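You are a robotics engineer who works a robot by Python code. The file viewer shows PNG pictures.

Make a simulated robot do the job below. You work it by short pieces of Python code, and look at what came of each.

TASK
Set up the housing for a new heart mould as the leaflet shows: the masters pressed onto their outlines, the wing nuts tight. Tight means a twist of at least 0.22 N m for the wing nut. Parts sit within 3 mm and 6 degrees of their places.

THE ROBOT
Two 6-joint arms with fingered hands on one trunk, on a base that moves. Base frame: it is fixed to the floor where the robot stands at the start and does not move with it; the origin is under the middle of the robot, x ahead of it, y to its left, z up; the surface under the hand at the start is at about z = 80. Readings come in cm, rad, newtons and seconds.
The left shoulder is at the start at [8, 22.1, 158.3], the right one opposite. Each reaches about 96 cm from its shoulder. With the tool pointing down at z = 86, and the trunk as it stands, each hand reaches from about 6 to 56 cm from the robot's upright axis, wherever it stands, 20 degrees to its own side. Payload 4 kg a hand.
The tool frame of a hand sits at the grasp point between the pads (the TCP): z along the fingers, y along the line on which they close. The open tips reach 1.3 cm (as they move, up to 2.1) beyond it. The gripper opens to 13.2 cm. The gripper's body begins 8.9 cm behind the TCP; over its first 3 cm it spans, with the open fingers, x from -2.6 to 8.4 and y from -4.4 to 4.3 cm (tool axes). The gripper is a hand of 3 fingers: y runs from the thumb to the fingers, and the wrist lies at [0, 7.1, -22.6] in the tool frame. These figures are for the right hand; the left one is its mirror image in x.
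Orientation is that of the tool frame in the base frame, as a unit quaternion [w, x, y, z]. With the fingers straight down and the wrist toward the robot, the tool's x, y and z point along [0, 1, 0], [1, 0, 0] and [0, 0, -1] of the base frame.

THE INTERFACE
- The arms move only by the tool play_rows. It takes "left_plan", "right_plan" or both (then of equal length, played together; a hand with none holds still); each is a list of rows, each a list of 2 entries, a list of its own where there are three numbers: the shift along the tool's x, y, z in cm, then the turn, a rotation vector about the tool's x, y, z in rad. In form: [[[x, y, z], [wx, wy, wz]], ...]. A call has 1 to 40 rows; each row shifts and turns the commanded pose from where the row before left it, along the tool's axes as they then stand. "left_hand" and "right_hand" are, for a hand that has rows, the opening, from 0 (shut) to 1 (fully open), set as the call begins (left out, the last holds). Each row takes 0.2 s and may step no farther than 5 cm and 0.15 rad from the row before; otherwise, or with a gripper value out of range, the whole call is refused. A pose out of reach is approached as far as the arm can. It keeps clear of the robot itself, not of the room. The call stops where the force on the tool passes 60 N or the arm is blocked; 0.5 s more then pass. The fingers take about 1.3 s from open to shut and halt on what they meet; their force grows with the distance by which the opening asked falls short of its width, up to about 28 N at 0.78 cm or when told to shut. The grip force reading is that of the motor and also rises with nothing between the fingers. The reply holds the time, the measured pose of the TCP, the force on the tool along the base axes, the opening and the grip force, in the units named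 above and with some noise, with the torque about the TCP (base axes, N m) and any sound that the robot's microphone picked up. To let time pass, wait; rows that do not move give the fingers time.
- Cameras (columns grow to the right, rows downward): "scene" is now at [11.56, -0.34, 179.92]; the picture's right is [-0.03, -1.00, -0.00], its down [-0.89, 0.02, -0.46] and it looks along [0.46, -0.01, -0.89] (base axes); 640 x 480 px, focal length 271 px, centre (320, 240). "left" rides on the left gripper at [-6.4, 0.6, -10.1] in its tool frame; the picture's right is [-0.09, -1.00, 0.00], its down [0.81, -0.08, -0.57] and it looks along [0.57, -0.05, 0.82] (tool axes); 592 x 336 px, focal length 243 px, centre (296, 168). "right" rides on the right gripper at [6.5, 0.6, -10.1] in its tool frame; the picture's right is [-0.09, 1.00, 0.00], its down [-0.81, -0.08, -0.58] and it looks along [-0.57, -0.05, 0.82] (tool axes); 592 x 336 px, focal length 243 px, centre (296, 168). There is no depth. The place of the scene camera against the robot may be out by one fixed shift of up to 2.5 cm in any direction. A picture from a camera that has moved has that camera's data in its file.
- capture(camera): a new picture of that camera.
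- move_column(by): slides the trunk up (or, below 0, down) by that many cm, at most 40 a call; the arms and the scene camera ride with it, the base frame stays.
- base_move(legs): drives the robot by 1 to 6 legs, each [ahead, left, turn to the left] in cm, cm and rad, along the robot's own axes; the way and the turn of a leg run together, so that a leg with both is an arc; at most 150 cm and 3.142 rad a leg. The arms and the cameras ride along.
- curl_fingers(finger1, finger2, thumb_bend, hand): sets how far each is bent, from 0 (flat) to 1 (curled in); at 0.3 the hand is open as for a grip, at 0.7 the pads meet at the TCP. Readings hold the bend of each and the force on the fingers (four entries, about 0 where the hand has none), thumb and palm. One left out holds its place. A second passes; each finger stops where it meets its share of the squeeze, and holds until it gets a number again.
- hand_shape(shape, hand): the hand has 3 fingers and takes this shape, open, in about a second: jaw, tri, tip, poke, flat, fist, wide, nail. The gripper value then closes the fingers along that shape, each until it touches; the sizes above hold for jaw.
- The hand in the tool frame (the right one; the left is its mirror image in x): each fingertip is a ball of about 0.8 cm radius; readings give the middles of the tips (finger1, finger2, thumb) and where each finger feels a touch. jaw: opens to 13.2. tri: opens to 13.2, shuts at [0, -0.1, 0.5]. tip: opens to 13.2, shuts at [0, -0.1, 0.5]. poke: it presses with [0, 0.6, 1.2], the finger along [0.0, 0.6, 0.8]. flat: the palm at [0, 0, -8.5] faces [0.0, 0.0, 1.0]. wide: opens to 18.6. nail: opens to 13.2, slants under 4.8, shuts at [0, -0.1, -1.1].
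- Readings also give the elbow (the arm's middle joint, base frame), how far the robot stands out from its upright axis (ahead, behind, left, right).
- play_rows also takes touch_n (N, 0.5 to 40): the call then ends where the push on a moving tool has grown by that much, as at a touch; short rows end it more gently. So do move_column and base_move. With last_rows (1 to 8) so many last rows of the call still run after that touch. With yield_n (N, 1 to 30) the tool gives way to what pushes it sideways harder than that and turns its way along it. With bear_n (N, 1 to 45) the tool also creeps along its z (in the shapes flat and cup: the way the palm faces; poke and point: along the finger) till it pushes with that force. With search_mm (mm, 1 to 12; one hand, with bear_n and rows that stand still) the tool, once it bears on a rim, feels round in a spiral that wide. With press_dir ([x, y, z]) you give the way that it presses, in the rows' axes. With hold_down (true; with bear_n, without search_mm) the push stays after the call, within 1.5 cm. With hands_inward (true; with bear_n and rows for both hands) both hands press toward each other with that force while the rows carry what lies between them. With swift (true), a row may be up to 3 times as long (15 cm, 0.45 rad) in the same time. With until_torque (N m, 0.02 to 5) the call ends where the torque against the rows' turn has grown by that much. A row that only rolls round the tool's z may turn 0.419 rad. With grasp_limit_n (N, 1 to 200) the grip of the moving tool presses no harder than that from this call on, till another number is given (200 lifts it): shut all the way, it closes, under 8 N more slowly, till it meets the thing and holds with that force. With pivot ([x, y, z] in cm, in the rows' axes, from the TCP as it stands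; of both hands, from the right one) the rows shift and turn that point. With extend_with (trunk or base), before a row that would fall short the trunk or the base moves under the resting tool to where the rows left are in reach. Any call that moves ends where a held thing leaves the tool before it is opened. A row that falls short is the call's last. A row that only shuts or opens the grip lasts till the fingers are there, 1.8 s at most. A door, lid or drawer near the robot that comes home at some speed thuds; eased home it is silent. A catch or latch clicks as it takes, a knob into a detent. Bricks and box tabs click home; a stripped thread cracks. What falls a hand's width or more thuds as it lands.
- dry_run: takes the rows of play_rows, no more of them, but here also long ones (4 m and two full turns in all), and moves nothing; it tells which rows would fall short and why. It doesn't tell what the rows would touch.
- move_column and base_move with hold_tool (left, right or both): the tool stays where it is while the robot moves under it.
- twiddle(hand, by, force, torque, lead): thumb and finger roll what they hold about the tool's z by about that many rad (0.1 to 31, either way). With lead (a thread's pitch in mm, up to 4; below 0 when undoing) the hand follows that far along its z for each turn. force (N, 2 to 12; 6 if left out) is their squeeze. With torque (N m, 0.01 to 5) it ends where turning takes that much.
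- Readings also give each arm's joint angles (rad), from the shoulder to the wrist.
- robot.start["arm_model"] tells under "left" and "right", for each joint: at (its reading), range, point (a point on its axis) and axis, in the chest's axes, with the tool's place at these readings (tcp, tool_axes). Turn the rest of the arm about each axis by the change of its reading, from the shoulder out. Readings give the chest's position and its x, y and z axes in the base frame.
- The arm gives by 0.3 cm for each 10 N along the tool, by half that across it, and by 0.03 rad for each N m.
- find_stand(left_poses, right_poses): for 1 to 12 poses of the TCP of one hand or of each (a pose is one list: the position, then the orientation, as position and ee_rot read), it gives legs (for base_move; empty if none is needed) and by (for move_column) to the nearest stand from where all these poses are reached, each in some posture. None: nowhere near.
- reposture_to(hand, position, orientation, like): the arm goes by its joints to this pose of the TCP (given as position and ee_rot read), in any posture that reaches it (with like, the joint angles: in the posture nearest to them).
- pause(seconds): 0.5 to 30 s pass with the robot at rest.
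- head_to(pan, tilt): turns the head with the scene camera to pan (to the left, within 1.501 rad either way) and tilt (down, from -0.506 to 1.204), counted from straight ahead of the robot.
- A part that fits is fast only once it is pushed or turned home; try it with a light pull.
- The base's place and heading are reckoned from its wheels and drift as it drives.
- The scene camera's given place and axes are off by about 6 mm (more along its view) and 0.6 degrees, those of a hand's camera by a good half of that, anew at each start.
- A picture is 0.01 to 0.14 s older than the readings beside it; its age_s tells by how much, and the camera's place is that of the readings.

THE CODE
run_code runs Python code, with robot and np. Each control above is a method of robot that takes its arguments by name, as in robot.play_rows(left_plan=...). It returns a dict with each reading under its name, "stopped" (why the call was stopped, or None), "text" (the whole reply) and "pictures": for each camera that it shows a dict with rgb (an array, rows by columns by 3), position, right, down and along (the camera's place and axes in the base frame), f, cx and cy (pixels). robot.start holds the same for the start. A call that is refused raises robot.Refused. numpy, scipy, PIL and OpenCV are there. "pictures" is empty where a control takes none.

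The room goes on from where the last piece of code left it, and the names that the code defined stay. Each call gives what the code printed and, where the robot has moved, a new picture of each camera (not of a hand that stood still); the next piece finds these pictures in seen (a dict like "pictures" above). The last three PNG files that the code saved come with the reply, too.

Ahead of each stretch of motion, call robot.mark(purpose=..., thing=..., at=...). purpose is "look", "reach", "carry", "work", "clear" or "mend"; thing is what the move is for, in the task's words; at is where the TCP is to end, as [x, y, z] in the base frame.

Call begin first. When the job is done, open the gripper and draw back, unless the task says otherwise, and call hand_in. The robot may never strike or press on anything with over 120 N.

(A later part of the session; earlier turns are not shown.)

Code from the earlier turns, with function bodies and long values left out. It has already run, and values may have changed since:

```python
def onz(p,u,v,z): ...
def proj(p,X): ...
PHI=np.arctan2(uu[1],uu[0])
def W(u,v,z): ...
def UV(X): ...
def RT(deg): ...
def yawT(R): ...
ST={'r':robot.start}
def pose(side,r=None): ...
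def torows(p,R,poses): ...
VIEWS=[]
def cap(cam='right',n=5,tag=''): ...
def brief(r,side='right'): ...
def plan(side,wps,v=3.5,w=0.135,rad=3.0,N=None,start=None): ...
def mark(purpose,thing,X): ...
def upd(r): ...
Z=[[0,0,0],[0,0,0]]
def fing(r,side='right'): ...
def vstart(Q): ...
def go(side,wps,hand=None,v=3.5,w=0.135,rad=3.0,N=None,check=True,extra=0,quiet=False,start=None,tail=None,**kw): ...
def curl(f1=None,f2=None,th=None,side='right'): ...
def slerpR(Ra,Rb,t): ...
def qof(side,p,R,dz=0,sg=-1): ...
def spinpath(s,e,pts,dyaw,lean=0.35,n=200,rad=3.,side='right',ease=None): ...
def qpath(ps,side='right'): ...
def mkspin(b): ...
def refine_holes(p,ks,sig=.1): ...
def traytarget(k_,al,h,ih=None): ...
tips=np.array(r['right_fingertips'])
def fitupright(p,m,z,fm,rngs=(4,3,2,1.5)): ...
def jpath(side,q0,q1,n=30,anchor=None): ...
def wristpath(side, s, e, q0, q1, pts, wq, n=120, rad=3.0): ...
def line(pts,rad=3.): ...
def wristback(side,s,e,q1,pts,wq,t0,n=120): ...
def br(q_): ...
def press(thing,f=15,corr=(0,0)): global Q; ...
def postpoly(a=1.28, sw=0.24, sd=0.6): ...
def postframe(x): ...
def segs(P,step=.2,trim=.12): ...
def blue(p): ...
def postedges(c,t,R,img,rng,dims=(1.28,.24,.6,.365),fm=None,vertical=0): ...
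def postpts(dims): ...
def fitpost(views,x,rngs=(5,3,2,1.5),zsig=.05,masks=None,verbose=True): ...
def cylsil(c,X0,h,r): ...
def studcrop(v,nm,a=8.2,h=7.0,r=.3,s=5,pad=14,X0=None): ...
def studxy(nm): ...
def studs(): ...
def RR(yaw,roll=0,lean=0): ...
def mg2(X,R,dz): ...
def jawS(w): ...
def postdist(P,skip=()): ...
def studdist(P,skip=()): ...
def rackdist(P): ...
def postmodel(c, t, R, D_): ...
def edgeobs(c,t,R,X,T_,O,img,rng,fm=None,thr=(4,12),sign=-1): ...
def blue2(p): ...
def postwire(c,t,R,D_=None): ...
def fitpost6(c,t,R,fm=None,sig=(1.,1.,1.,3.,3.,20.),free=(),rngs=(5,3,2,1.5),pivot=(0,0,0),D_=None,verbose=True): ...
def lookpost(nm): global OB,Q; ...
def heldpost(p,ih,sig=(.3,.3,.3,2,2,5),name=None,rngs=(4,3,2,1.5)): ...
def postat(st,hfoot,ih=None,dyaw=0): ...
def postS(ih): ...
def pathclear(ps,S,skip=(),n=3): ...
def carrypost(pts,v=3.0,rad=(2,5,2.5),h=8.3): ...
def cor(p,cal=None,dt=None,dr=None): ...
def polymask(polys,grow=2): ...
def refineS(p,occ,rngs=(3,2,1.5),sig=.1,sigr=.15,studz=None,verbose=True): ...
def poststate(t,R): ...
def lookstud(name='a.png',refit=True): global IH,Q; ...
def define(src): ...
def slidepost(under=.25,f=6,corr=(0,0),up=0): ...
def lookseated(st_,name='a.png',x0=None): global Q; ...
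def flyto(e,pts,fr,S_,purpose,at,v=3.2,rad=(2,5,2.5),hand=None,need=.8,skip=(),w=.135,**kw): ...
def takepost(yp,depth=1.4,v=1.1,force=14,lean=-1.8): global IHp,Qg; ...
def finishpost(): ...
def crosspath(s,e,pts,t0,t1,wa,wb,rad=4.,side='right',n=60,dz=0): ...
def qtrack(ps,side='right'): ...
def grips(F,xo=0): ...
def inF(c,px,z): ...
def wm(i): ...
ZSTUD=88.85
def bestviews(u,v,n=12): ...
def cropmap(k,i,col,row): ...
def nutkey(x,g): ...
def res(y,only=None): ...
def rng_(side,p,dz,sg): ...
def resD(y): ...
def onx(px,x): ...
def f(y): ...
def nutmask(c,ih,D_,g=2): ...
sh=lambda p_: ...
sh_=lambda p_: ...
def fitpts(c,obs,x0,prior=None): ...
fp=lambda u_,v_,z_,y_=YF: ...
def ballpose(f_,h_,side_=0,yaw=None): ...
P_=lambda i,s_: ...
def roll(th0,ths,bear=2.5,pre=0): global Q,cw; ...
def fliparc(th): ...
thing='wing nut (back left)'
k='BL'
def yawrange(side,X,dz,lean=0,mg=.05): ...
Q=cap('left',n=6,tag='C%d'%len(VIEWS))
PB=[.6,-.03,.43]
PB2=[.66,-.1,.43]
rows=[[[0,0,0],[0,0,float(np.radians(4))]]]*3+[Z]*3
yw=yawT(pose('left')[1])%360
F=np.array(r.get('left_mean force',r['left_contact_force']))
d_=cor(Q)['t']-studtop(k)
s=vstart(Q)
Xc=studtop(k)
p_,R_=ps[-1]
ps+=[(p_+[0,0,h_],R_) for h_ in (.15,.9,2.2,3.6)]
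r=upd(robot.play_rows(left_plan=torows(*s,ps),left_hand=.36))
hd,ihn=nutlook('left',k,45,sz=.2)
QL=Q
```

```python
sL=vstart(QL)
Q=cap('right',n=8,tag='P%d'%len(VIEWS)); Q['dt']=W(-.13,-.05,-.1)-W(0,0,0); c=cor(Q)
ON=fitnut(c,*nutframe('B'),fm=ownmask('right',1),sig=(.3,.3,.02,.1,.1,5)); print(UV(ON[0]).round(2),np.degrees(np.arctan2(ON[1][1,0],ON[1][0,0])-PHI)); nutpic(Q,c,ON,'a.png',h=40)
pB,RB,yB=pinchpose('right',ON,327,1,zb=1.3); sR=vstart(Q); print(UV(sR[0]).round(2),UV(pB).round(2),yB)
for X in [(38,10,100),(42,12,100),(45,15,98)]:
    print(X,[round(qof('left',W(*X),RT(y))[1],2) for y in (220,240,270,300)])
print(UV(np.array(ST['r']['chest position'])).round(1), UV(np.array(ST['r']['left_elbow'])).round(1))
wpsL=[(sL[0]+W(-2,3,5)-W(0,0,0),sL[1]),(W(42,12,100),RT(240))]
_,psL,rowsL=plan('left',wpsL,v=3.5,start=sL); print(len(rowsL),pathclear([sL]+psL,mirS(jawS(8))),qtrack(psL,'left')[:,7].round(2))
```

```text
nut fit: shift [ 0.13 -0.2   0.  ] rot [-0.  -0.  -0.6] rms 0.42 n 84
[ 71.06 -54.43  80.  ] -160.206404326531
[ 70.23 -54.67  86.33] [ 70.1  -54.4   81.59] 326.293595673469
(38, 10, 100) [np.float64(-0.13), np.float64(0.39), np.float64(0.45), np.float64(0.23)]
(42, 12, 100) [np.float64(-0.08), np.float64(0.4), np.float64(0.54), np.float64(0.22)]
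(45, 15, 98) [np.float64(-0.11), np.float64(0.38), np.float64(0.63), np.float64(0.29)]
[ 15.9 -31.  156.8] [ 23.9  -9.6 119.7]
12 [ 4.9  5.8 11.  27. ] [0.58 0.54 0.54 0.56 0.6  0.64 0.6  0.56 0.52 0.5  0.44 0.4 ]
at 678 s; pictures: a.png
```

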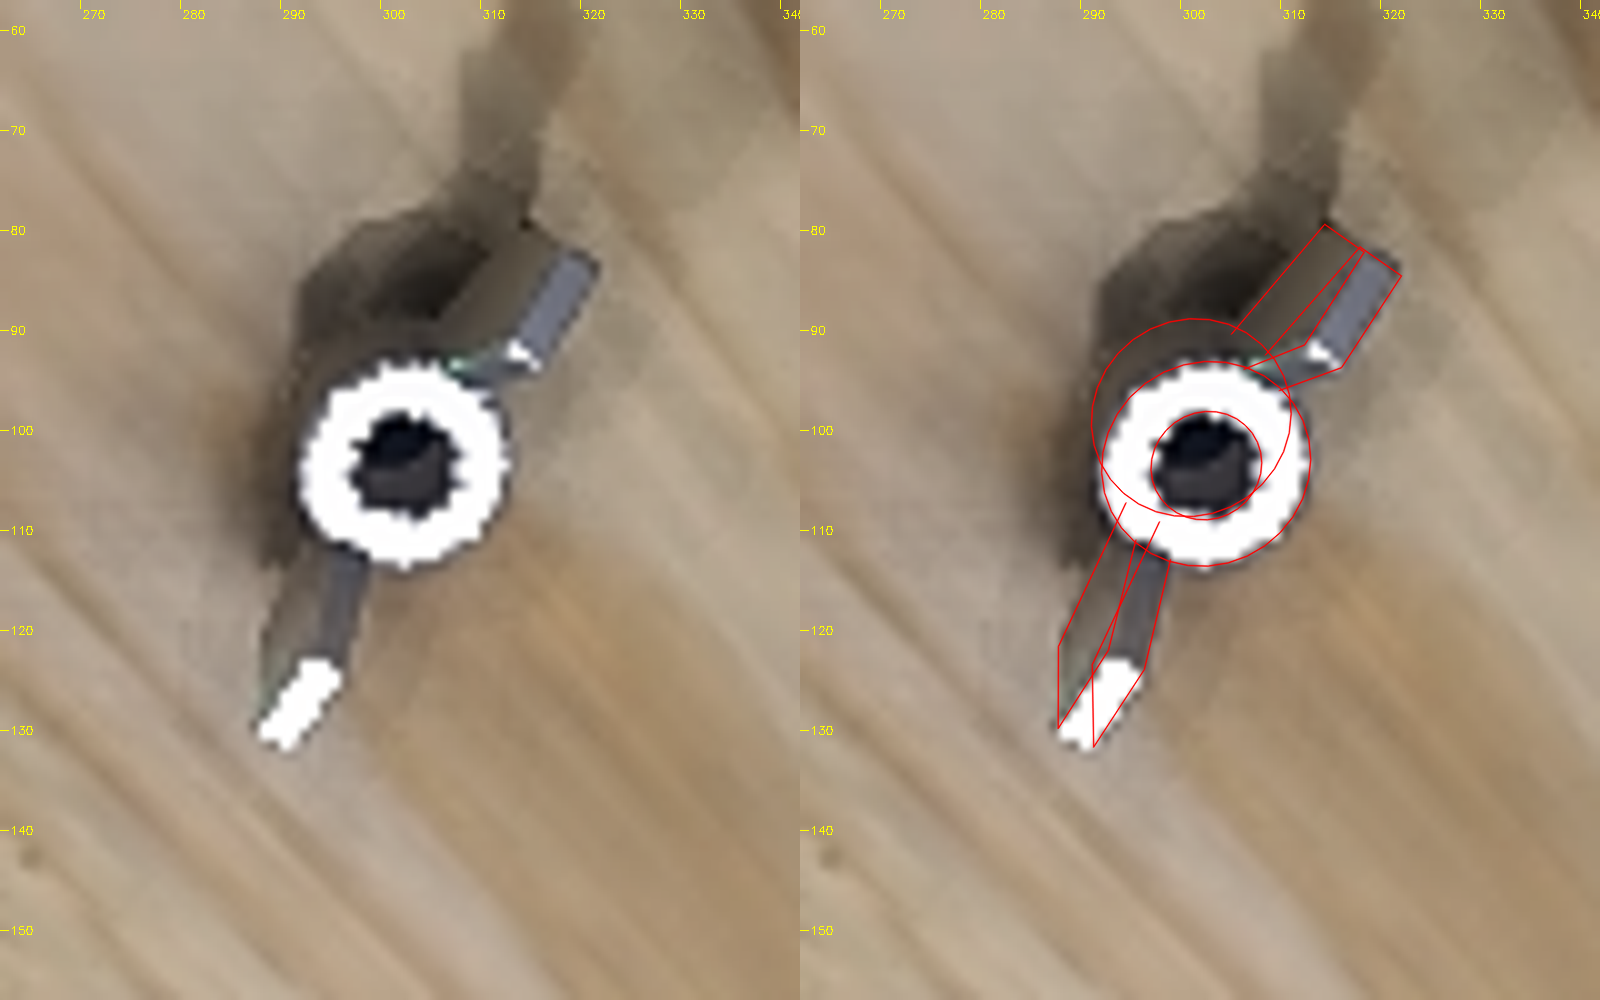

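```python
wpsL=[(sL[0]+W(-2,3,5)-W(0,0,0),sL[1]),(W(41,13,100),RT(250))]
_,psL,rowsL=plan('left',wpsL,v=3.5,start=sL); N_=len(rowsL)
e=(pB+[0,0,2.8],RB); psR=[(sR[0]+(e[0]-sR[0])*t,slerpR(sR[1],e[1],t)) for t in (1-np.cos(np.pi*np.arange(1,N_+1)/N_))/2]
rowsR=torows(*sR,psR); print(robot.dry_run(left_plan=rowsL,right_plan=rowsR)['text'][:60])
thing='wing nut (back right)'; k='BR'
mark('reach',thing,pB)
r=upd(robot.play_rows(left_plan=rowsL,right_plan=rowsR,left_hand=.7)); brief(r,'left'); brief(r,'right')
r,ih=downpinch('right',ON,327,1,zb=1.3)
```

```text
every row is in reach
left fingertips at the last pose, as n
t681.1 left uvz [40.91 12.94 99.88] yaw 250.0 tilt [ 0.27 -0.08] F [-0.  -0.1  0. ] w 9.2 gf 0.0 stop: None
t681.1 right uvz [ 70.22 -54.23  84.45] yaw 326.1 tilt [ 4.25 -3.09] F [-0.1 -0.4  0.4] w 4.17 gf 0.0 stop: None
t682.0 right uvz [ 70.18 -54.27  84.46] yaw 326.1 tilt [ 4.24 -3.08] F [ 0.3 -0.2  0. ] w 2.95 gf 0.1 stop: None
   > left_mean force: [0.07, 0.06, 0.35]
   > right_mean force: [0.05, 0.04, -0.06]
   tips [[1.14, 2.85, 0.51], [-1.21, 1.3, 0.6], [0.09, -1.38, 0.4]] ff [0.0, 0.0, 0.0, 0.1, 0.0, 0.0] T [0.02, 0.03, 0.0]
   bend [0.58, 0.66, 0.67]
nut fit: shift [ 0.01 -0.13  0.  ] rot [-0.   0.   0.2] rms 0.43 n 84
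t683.9 right uvz [ 70.22 -54.29  81.7 ] yaw 326.6 tilt [ 4.73 -2.93] F [ 0.5 -0.4 -0.8] w 2.95 gf 0.0 stop: None
   tips [[1.14, 2.85, 0.51], [-1.21, 1.3, 0.6], [0.09, -1.38, 0.4]] ff [0.0, 0.0, 0.0, 0.0, 0.0, 0.1] T [0.01, 0.01, 0.01]
planned [0.51 0.66 1.65]
nut fit: shift [ 0.04  0.01 -0.04] rot [-0.8 -0.  -0.3] rms 0.47 n 84
   base in tool [0.48 0.63 1.69] turn [  1.9  -8.  143. ] tips in nut [[-1.78, 1.27, 1.4], [1.02, 1.45, 1.17], [1.58, -1.48, 1.07]]
at 684 s; pictures: scene, right, left, a.png
```

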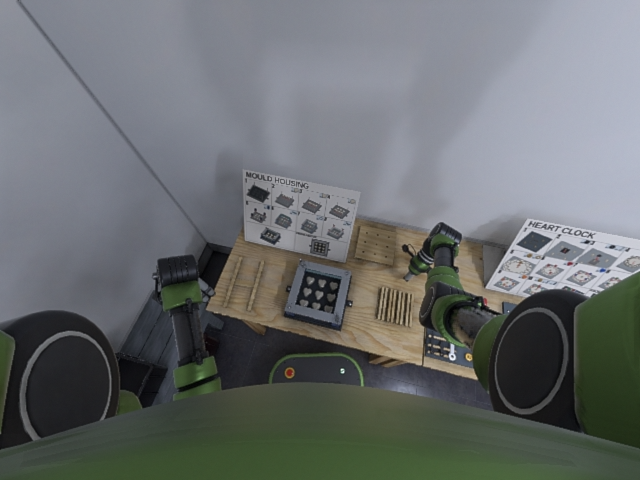

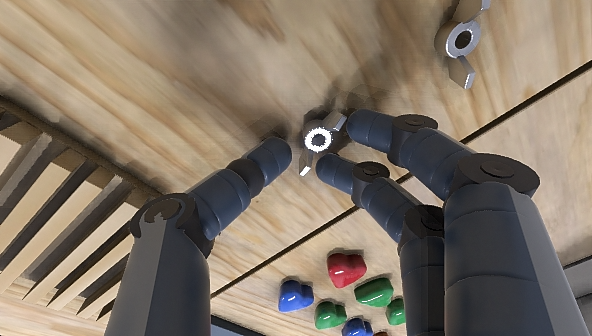

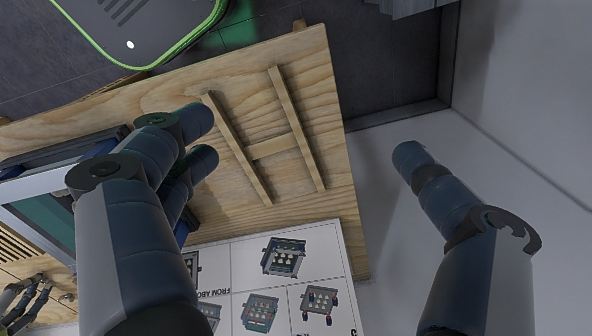

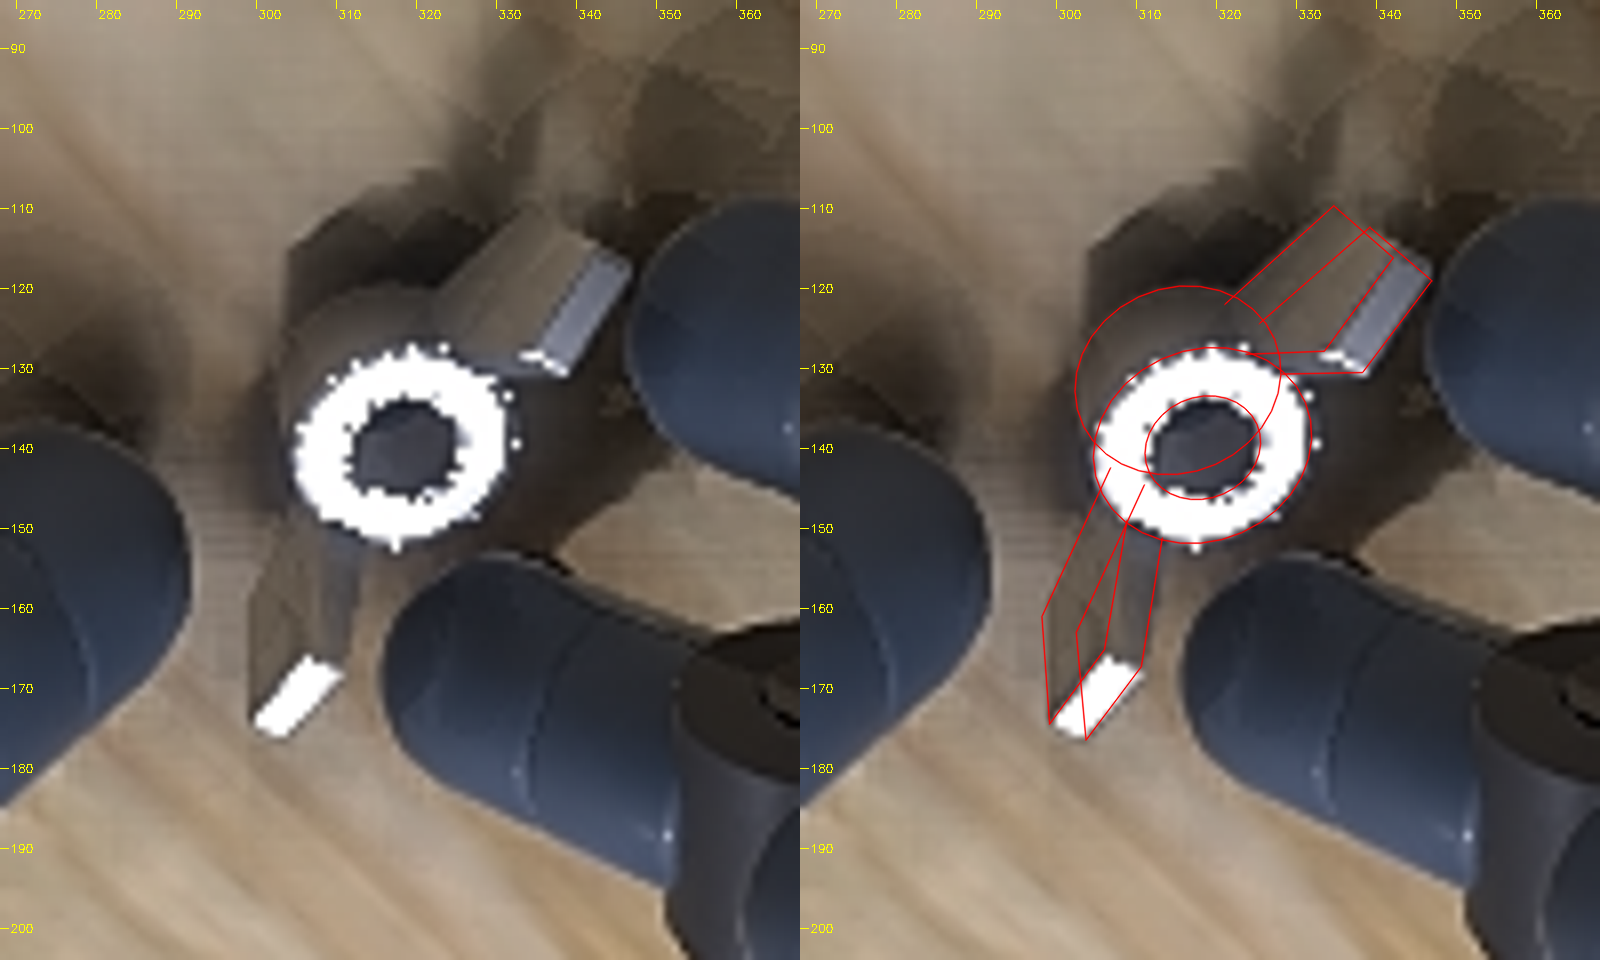

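```python
dt=Q['dt']
r=curl(f1=.607,f2=.732,th=.735,side='right'); t_pinch=tips('right')
ih=heldnut('right',ih,sig=(.3,.3,.06,3,3,5)); Q['dt']=dt; print(ih[1][:,2].round(3))
```

```text
t685.1 right uvz [ 70.23 -54.31  81.7 ] yaw 326.6 tilt [ 4.75 -2.93] F [-0.5  0.1 -0.2] w 1.71 gf 8.6 stop: None
   > left_mean force: [0.05, -0.09, -0.22]
   > right_mean force: [-0.09, 0.13, -0.35]
   > right_touch: [[1.6, 2.01, 0.54], [-0.76, 0.25, 0.23], [-0.35, 0.1, 0.28]]
   tips [[1.22, 2.48, 0.48], [-1.2, 0.63, 0.25], [-0.01, -0.38, 0.18]] ff [1.2, 7.6, 0.1, 0.0, 8.7, 0.0] T [-0.01, 0.01, 0.01]
   bend [0.59, 0.71, 0.74]
nut fit: shift [-0.02  0.05  0.09] rot [-2.5 -1.6 -1.8] rms 0.41 n 56
   base in tool [0.47 0.65 1.6 ] turn [  3.  -11.6 141. ] tips in nut [[-1.62, 0.8, 1.39], [1.44, 0.85, 1.35], [1.14, -0.68, 1.25]]
[-0.014  0.159 -0.987]
at 685 s; pictures: scene, right, a.png
```

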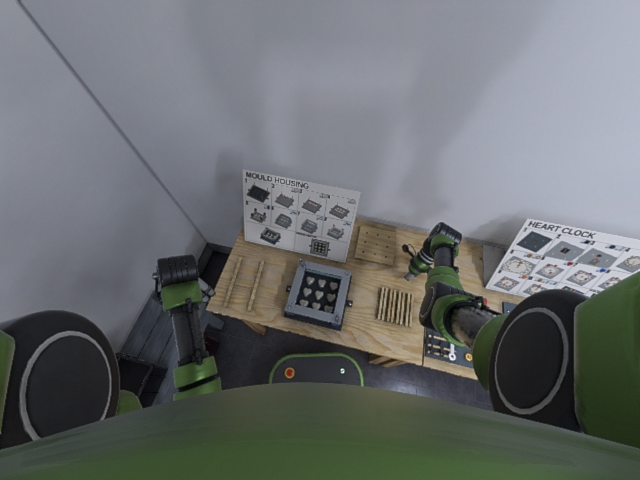

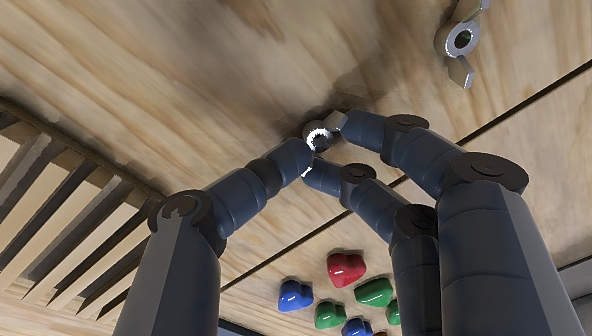

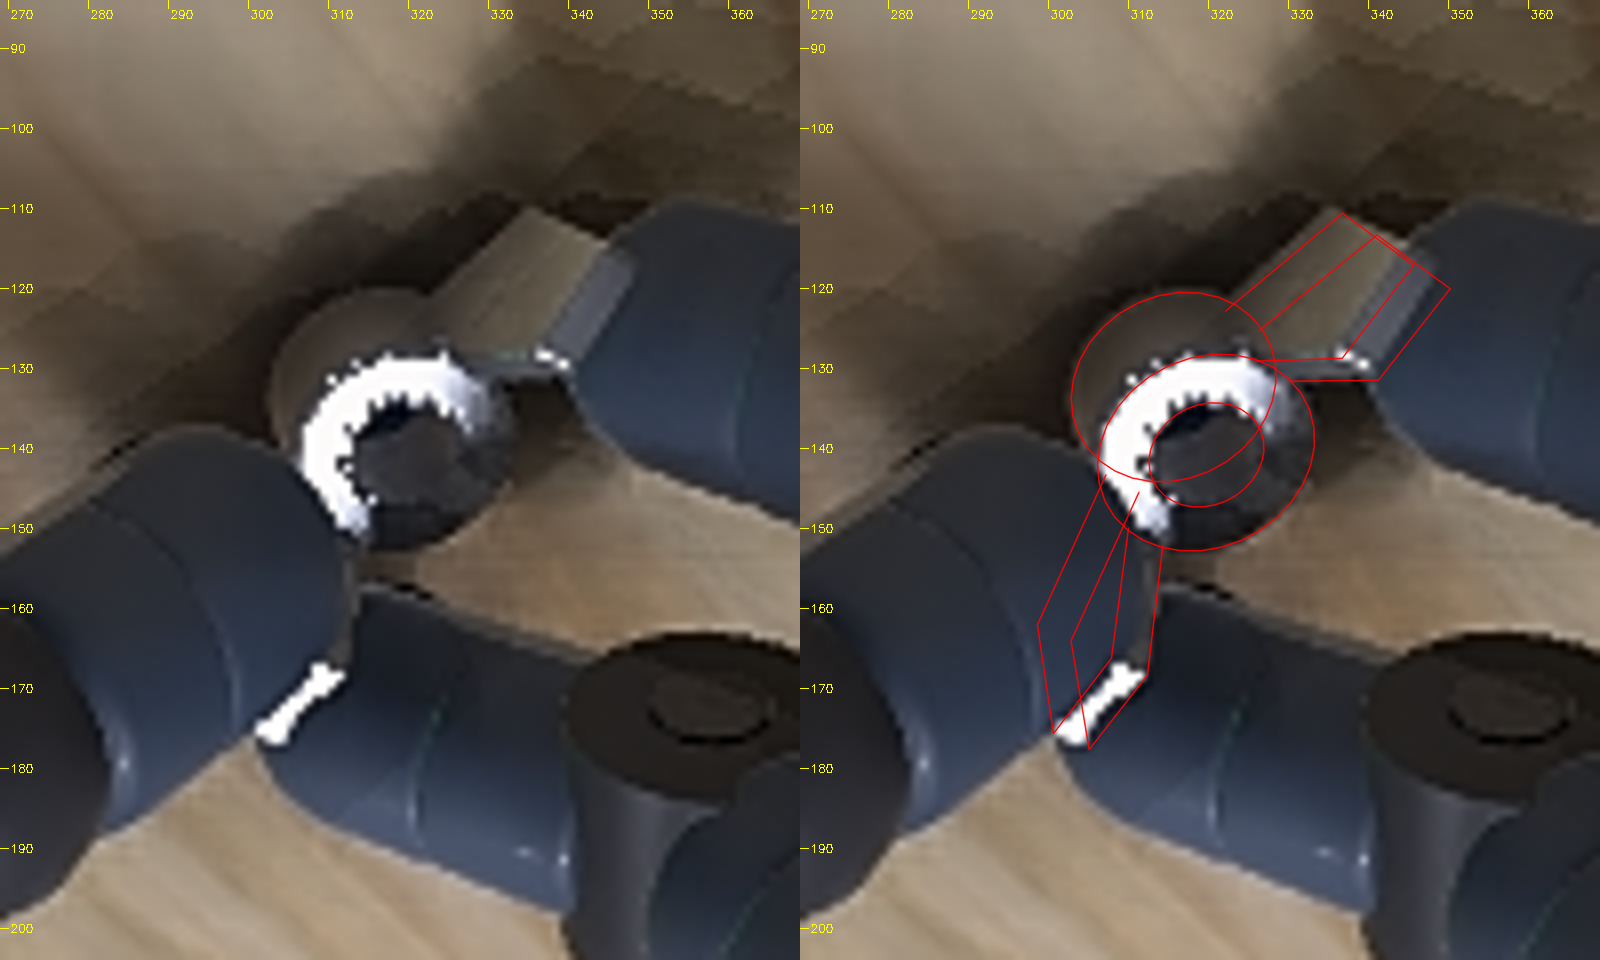

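```python
ih=ihnom(1,(.46,.66,1.64),(-.01,.145,-1),al=38)
s=vstart(Q); pT,RT_=nuttool(studtop(k)+[0,0,2.0],316,ih)
wps=[(s[0]+[0,0,4],s[1]),(W(68.5,-47,92.3),slerpR(s[1],RT_,.5)),(pT+[0,0,.5],RT_),(pT,RT_)]
_,ps,rows=plan('right',wps,v=2.6,w=.1,rad=3,start=s); SR2=jawS(1.5)
print(len(rows),houseclear([s]+ps,SR2),pathclear([s]+ps,SR2),qtrack(ps)[:,7].round(2)); print([UV(p+R@ih[0]-studtop(k)).round(1).tolist() for p,R in ps])
assert min(houseclear([s]+ps,SR2))>2 and pathclear([s]+ps,SR2).min()>1.5
mark('carry',thing,pT)
r=go('right',wps,v=2.6,w=.1,rad=3,start=s); fing(r,'right')
Q['dt']=W(-.06,-.18,.1)-W(0,0,0)
ih1,o=nutnow('right',ih,k,sig=(.1,.1,.03,3,3,3)); Qa=Q
```

```text
15 [18.8, 18.5, 17.3, 15.8, 14.6, 13.4, 11.9, 10.1, 8.3, 6.6, 5.1, 4.2, 4.0, 4.0, 3.6] [ 2.3  4.4 10.7  3.9] [0.27 0.18 0.12 0.08 0.05 0.03 0.03 0.06 0.08 0.11 0.14 0.18 0.21 0.24
 0.26]
[[9.7, -24.3, -7.6], [9.7, -23.9, -5.2], [9.4, -22.6, -3.3], [9.0, -20.8, -1.6], [8.6, -19.1, -0.0], [8.0, -17.1, 1.3], [7.2, -15.0, 1.9], [6.1, -12.8, 2.0], [5.1, -10.6, 2.1], [4.0, -8.5, 2.2], [3.0, -6.3, 2.3], [2.0, -4.1, 2.4], [0.9, -1.9, 2.4], [0.2, -0.4, 2.4], [0.0, 0.0, 2.0]]
t688.7 right uvz [ 60.37 -29.79  92.4 ] yaw 316.3 tilt [ 5.62 -6.2 ] F [-0.3 -0.2  0.5] w 1.6 gf 10.5 stop: None
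   > right_touch: [[1.56, 1.97, 0.55], [-0.84, 0.27, 0.18], [-0.38, 0.14, 0.17]]
   tips [[1.18, 2.43, 0.62], [-1.17, 0.76, 0.32], [0.03, -0.26, 0.02]] ff [1.3, 9.3, 0.0, 0.0, 10.7, 0.0] T [0.03, -0.02, -0.01]
sil fit: base [0.51 0.64 1.62] axis [ 0.01   0.241 -0.971] al 29.6 rms 0.28 n 81 {} sd [0.007 0.016 0.026 0.014 0.008 0.008]
frame fit: shift [ 0.01 -0.1   0.14] rot [ 0.03 -0.12 -0.14] rms 0.40 n 83
dt [-0.08 -0.08 -0.05]
nut base - stud top [-0.05  0.05  1.99] tilt [ 4.8 -3. ] heading 15.9
at 689 s; pictures: scene, right, a.png
```

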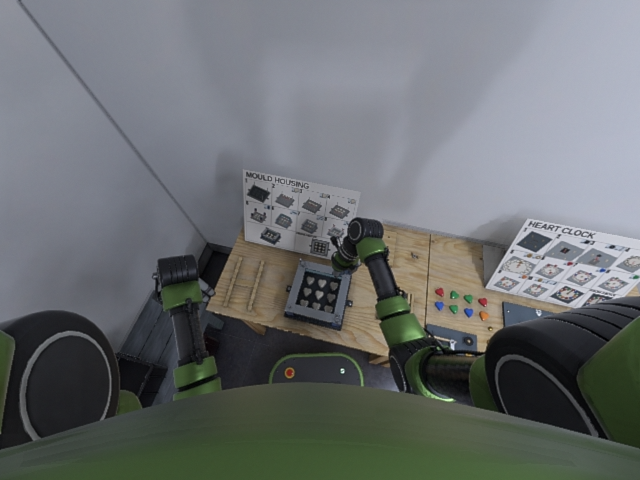

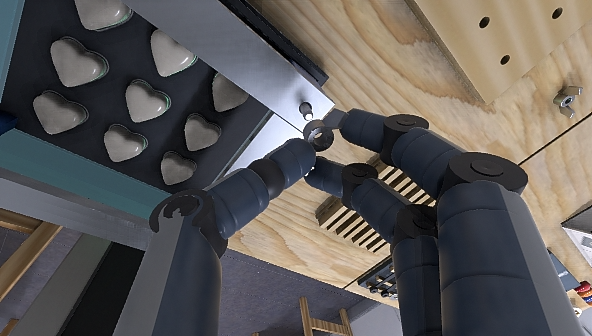

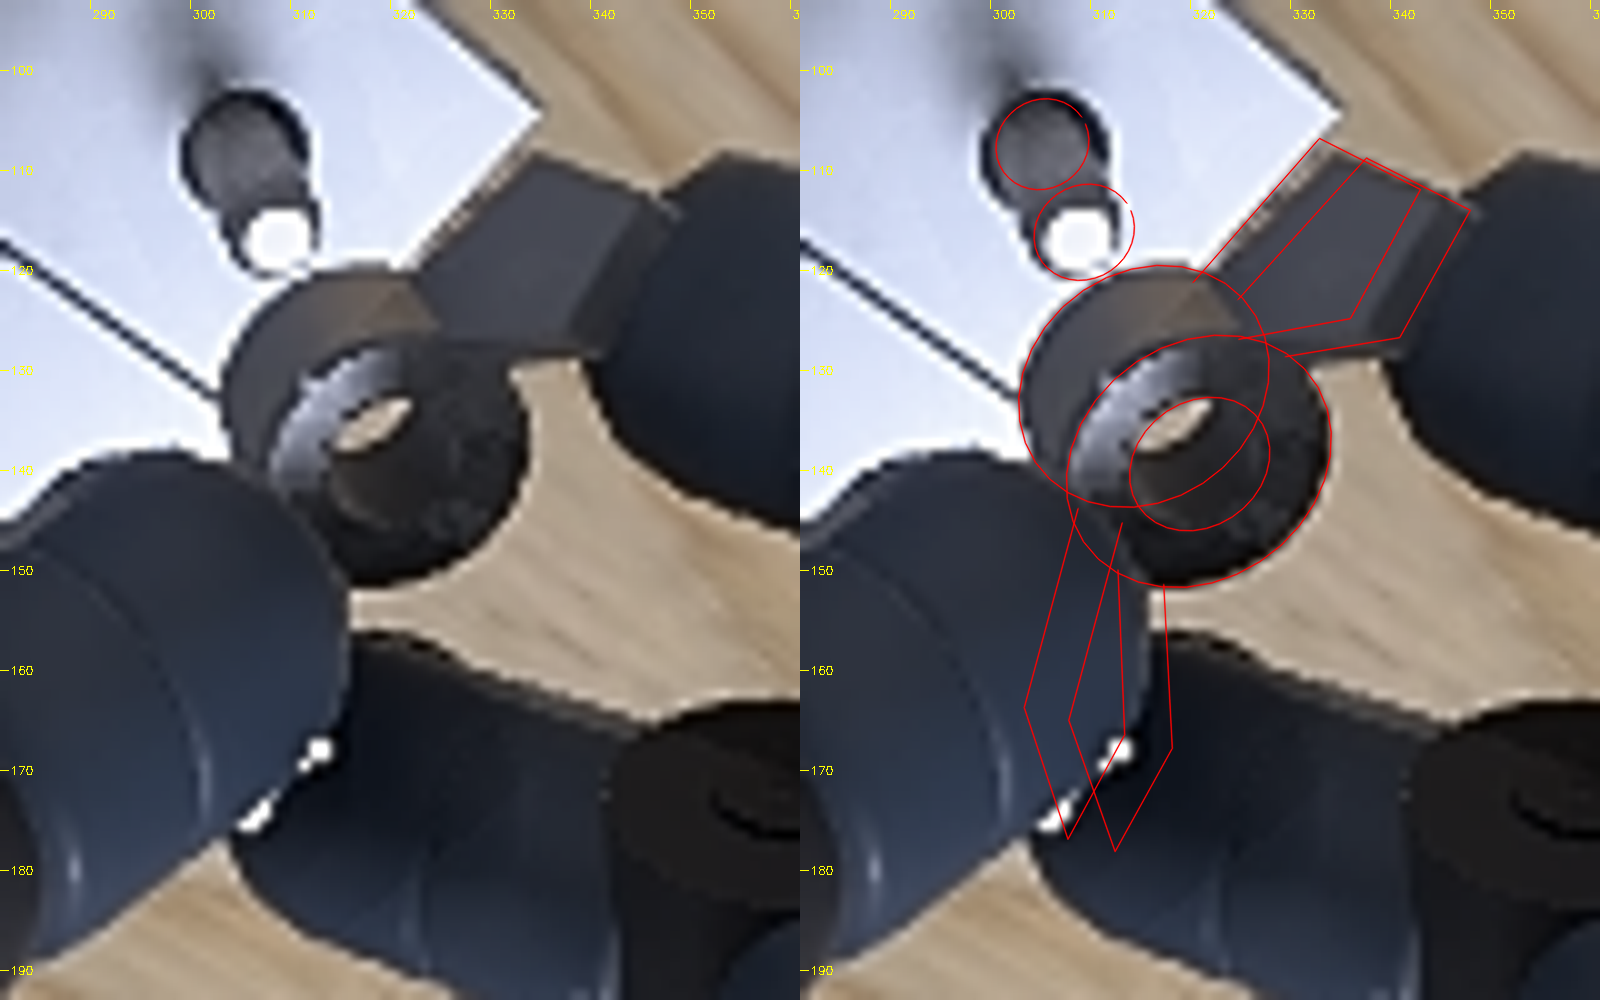

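```python
cw=cor(Q); X0=onz(cw,308.9,117.0,ZSTUD+.1); XT=tipdisc(cw,X0,ZSTUD+.1); print('tip - studtop',UV(XT-studtop(k)).round(3))
for z_ in (0,.1,.2): print(z_,UV(onz(cw,*proj(cw,XT),ZSTUD+z_)-studtop(k)).round(3))
c=intool(Q,'right')
ih0=ihnom(1,(.5,.64,1.62),(0,.23,-1),al=34)
ih2=fitnutsil(c,ih0,ownmask('right',0),sig=(.1,.1,.02,3,3,1.5))[0]
ih3=fitnut(c,*ih0,fm=ownmask('right',0),sig=(.1,.1,.02,3,3,3),rngs=(2,1.5,1.2)); print(ih3[0].round(2),ih3[1][:,2].round(3),np.degrees(np.arctan2(ih3[1][1,0],ih3[1][0,0])))
nutpic(Q,c,ih3,'a.png',h=36)
print('tips in nut',((tips('right')-ih3[0])@ih3[1]).round(2).tolist())
p1,R1=nuttool(XT+[0,0,.4],316,ih2); print(qof('right',p1,R1))
```

```text
tip px [308.83 117.  ] r 0.193 n 28
tip - studtop [-0.022  0.072  0.1  ]
0 [-0.042  0.028  0.   ]
0.1 [-0.022  0.072  0.1  ]
0.2 [-0.003  0.115  0.2  ]
sil fit: base [0.51 0.63 1.61] axis [ 0.009  0.244 -0.97 ] al 29.7 rms 0.28 n 80 {} sd [0.006 0.014 0.018 0.014 0.008 0.008]
nut fit: shift [ 0.01 -0.    0.01] rot [0.4 0.1 0. ] rms 0.37 n 50
[0.51 0.65 1.62] [-0.003  0.23  -0.973] 32.62513306960444
tips in nut [[1.39, -0.89, 1.38], [-1.51, -0.77, 1.29], [-1.09, 0.78, 1.35]]
(array([-0.25182017, -0.02219405,  0.        ,  1.55382351,  0.43976296,
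       -1.64354997,  1.31340098]), np.float64(0.3635800252113668))
at 689 s; pictures: b.png, a.png
```

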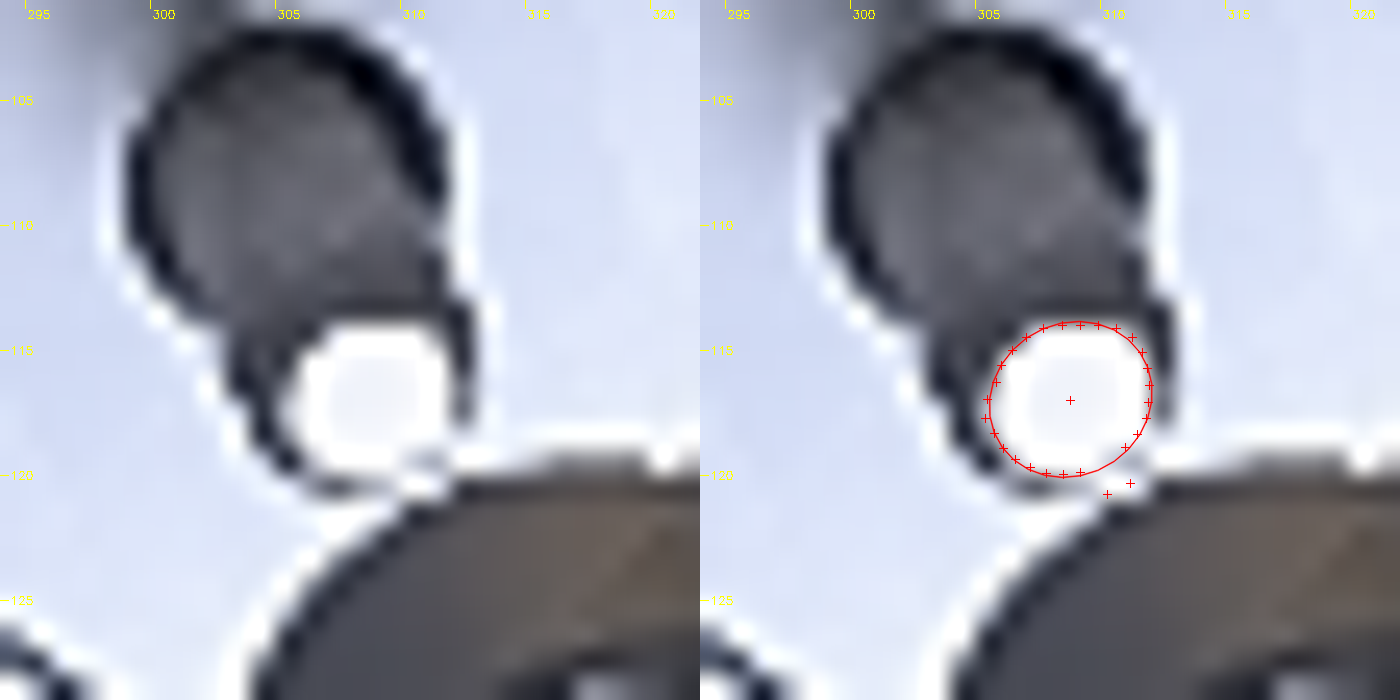

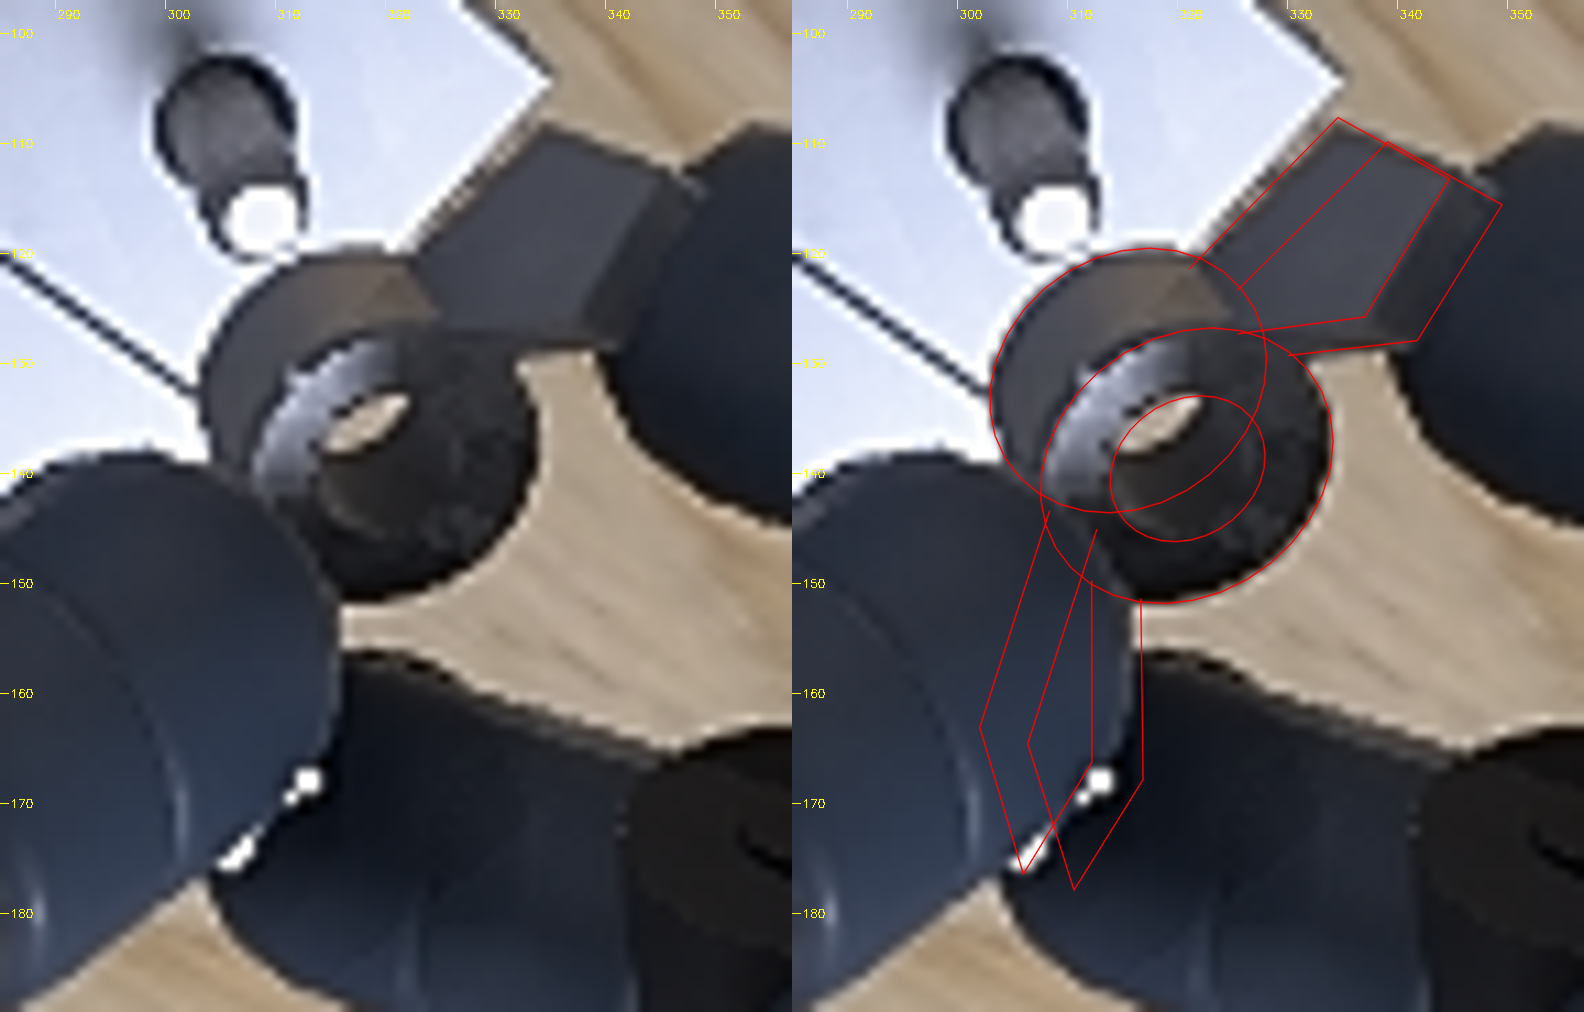

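```python
ih=ihnom(1,(.5,.64,1.63),(.003,.235,-.97),al=33)
s=vstart(Q); ray_=(cw['position']-XT); ray_/=ray_[2]
p1,R1=nuttool(XT+[0,0,.4]+ray_*[.1,.1,0],316,ih); n0=s[0]+s[1]@ih[0]; n1=p1+R1@ih[0]
ps=[]
for t,tr in ((.25,.4),(.55,.8),(.8,1),(.93,1),(1,1)):
    R_=slerpR(s[1],R1,tr); ps.append((n0+(n1-n0)*[tr,tr,t]-R_@ih[0],R_))
mark('carry',thing,p1-[0,0,1.4])
r=upd(robot.play_rows(right_plan=torows(*s,ps),touch_n=2.5)); brief(r,'right'); fing(r,'right')
ih1,o=nutnow('right',ih,k,sig=(.1,.1,.02,2,2,2)); print('nut - tip',UV(o[0]-XT).round(3))
Ia,Ib=cmp2(Qa,Q,k)
```

```text
t690.2 right uvz [ 60.36 -29.68  90.88] yaw 315.8 tilt [ 9.99 -9.45] F [-0.7  0.3 -0.1] w 1.6 gf 11.2 stop: None
   > right_touch: [[1.6, 2.07, 0.5], [-0.81, 0.28, 0.31], [-0.41, 0.21, 0.24]]
   tips [[1.18, 2.43, 0.62], [-1.17, 0.76, 0.32], [0.03, -0.26, 0.02]] ff [1.4, 9.3, 0.0, 0.1, 10.7, 0.0] T [0.02, 0.01, 0.04]
sil fit: base [0.52 0.64 1.62] axis [ 0.006  0.238 -0.971] al 34.2 rms 0.26 n 77 {} sd [0.006 0.014 0.019 0.013 0.008 0.008]
frame fit: shift [-0.03 -0.06 -0.06] rot [-0.01 -0.13 -0.05] rms 0.38 n 73
dt [-0.05 -0.01  0.01]
nut base - stud top [0.09 0.14 0.63] tilt [0.  0.2] heading 10.8
nut - tip [0.111 0.07  0.53 ]
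at 690 s; pictures: scene, right, a.png, b.png
```

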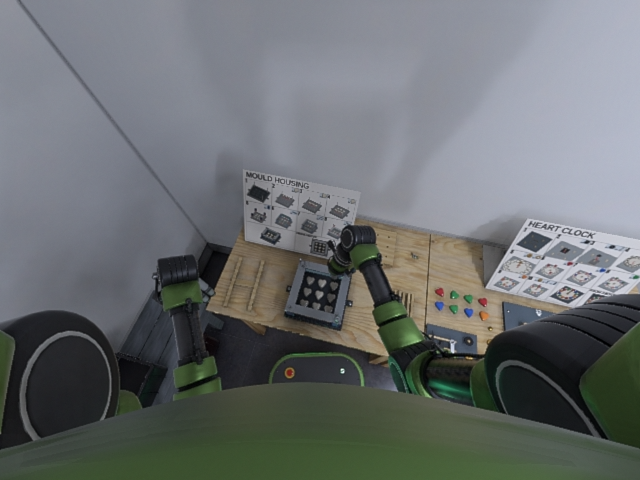

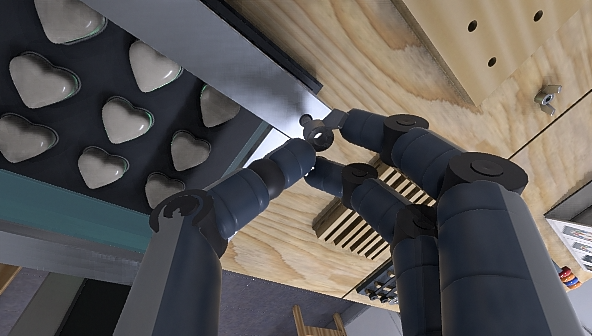

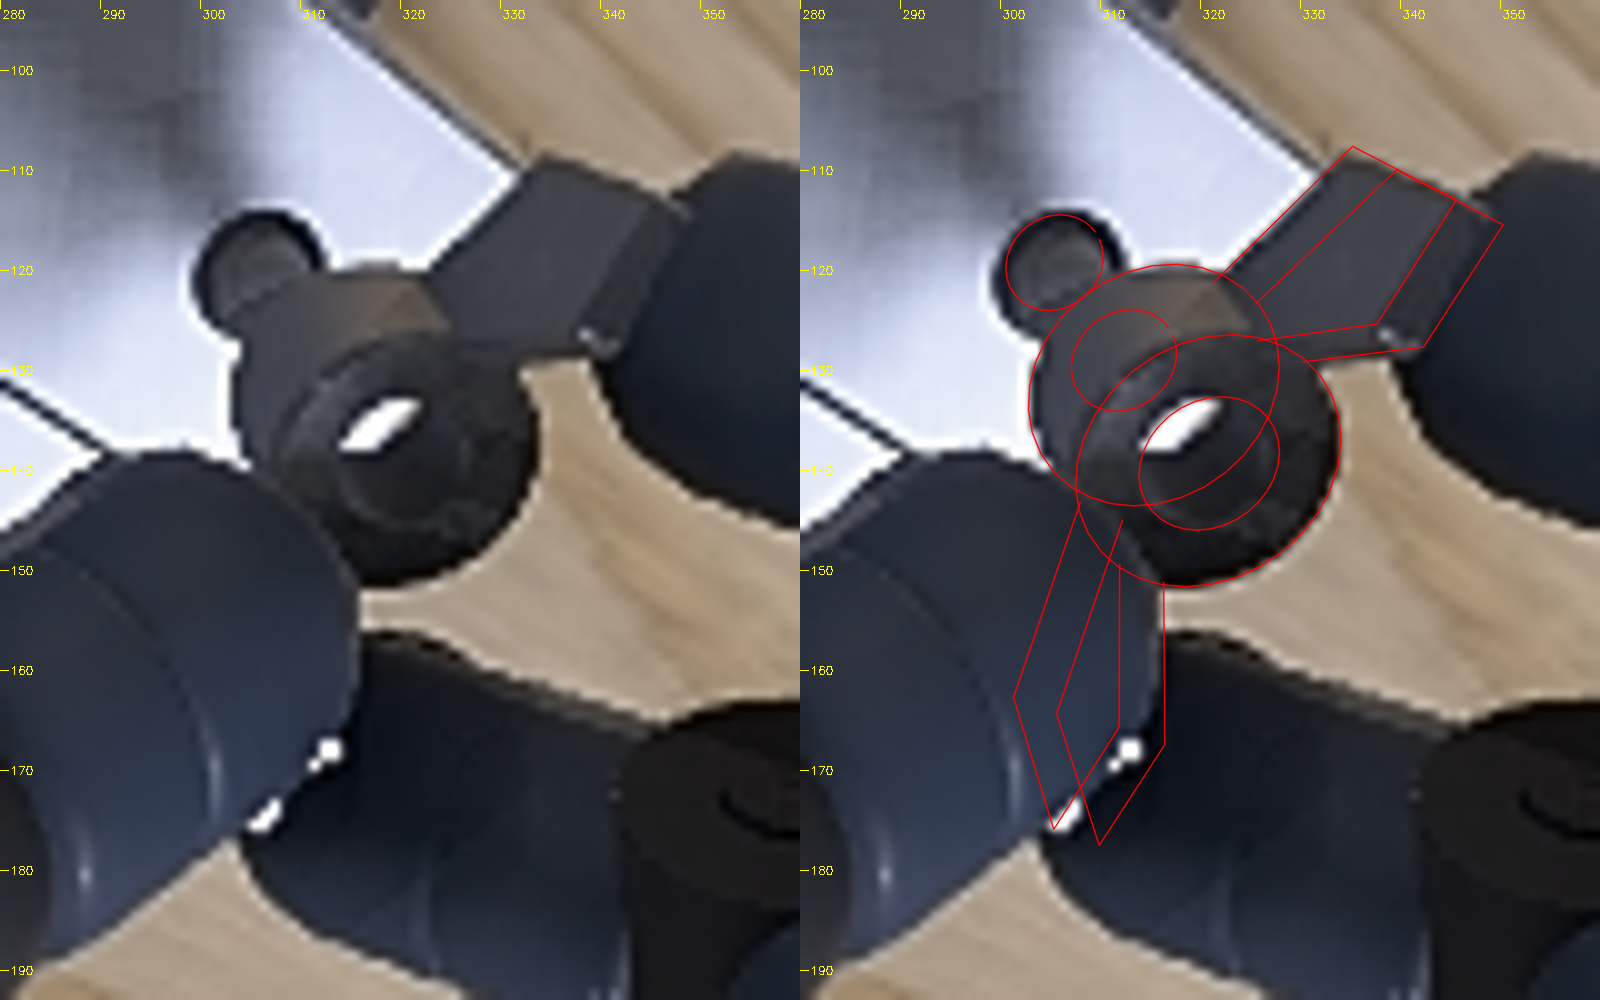

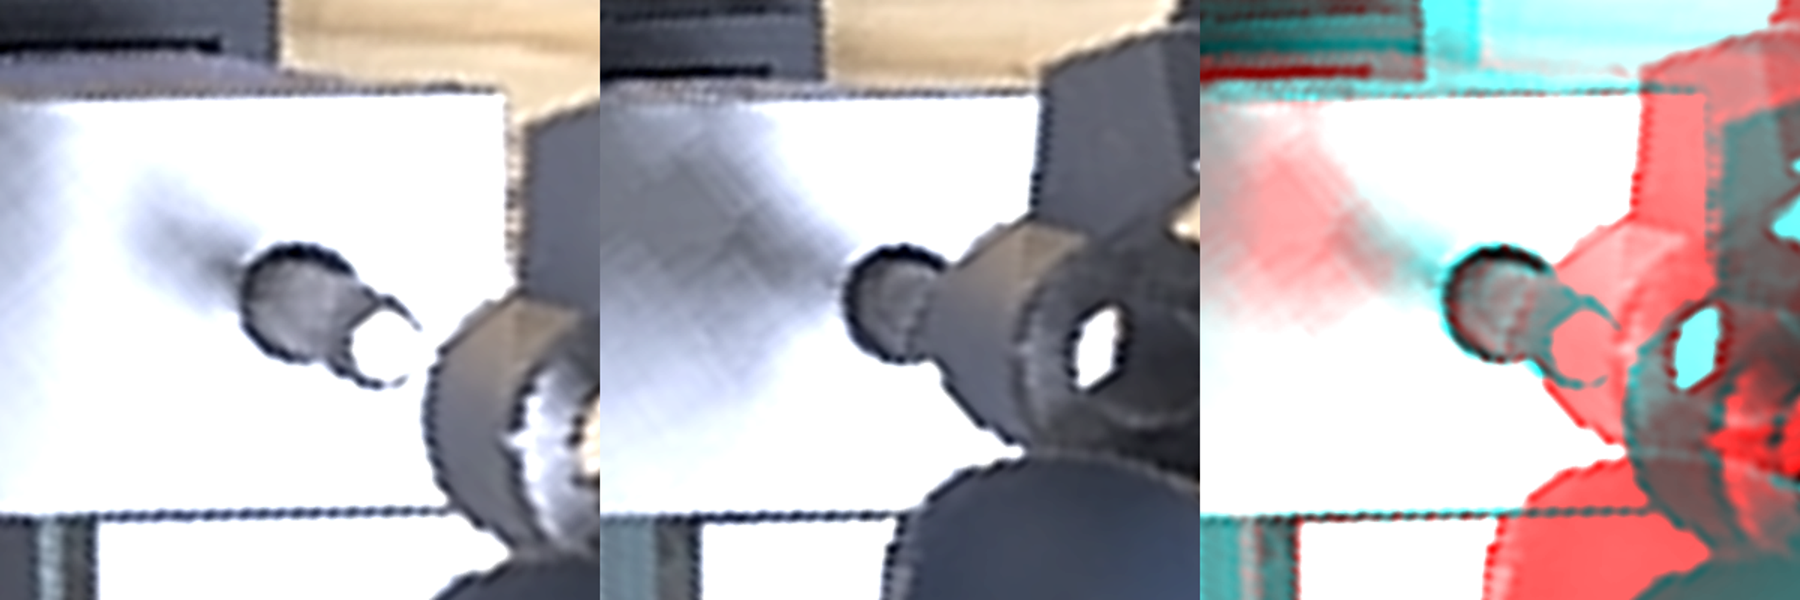

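```python
s=vstart(Q); mv=W(-.11,-.04,-.3)-W(0,0,0)
r=upd(robot.play_rows(right_plan=torows(*s,[(s[0]+mv*[.7,.7,.5],s[1]),(s[0]+mv,s[1])]),touch_n=2)); brief(r,'right'); fing(r,'right')
ih1,o=nutnow('right',ih1,k,sig=(.1,.1,.02,2,2,2)); print('nut - tip',UV(o[0]-XT).round(3))
Ia,Ib=cmp2(Qa,Q,k); cw=cor(Q); print(UV((cw['position']-XT)/(cw['position']-XT)[2]).round(2))
```

```text
t691.1 right uvz [ 60.27 -29.67  90.54] yaw 315.8 tilt [ 9.8  -9.33] F [ 0.  -0.3 -1. ] w 1.6 gf 10.5 stop: None
   > right_touch: [[1.67, 2.0, 0.5], [-0.81, 0.32, 0.31], [-0.43, 0.14, 0.1]]
   tips [[1.18, 2.43, 0.62], [-1.17, 0.76, 0.32], [0.03, -0.26, 0.02]] ff [1.2, 9.4, 0.1, 0.0, 10.7, 0.0] T [0.01, -0.02, 0.0]
sil fit: base [0.52 0.64 1.61] axis [ 0.011  0.231 -0.973] al 34.3 rms 0.25 n 76 {} sd [0.006 0.014 0.019 0.013 0.008 0.008]
frame fit: shift [0.03 0.1  0.02] rot [ 0.06 -0.09 -0.16] rms 0.37 n 73
dt [-0.07 -0.12 -0.01]
nut base - stud top [-0.04  0.05  0.27] tilt [0.1 0.6] heading 10.6
nut - tip [-0.015 -0.021  0.167]
[0.15 0.56 1.  ]
at 691 s; pictures: scene, right, a.png, b.png
```

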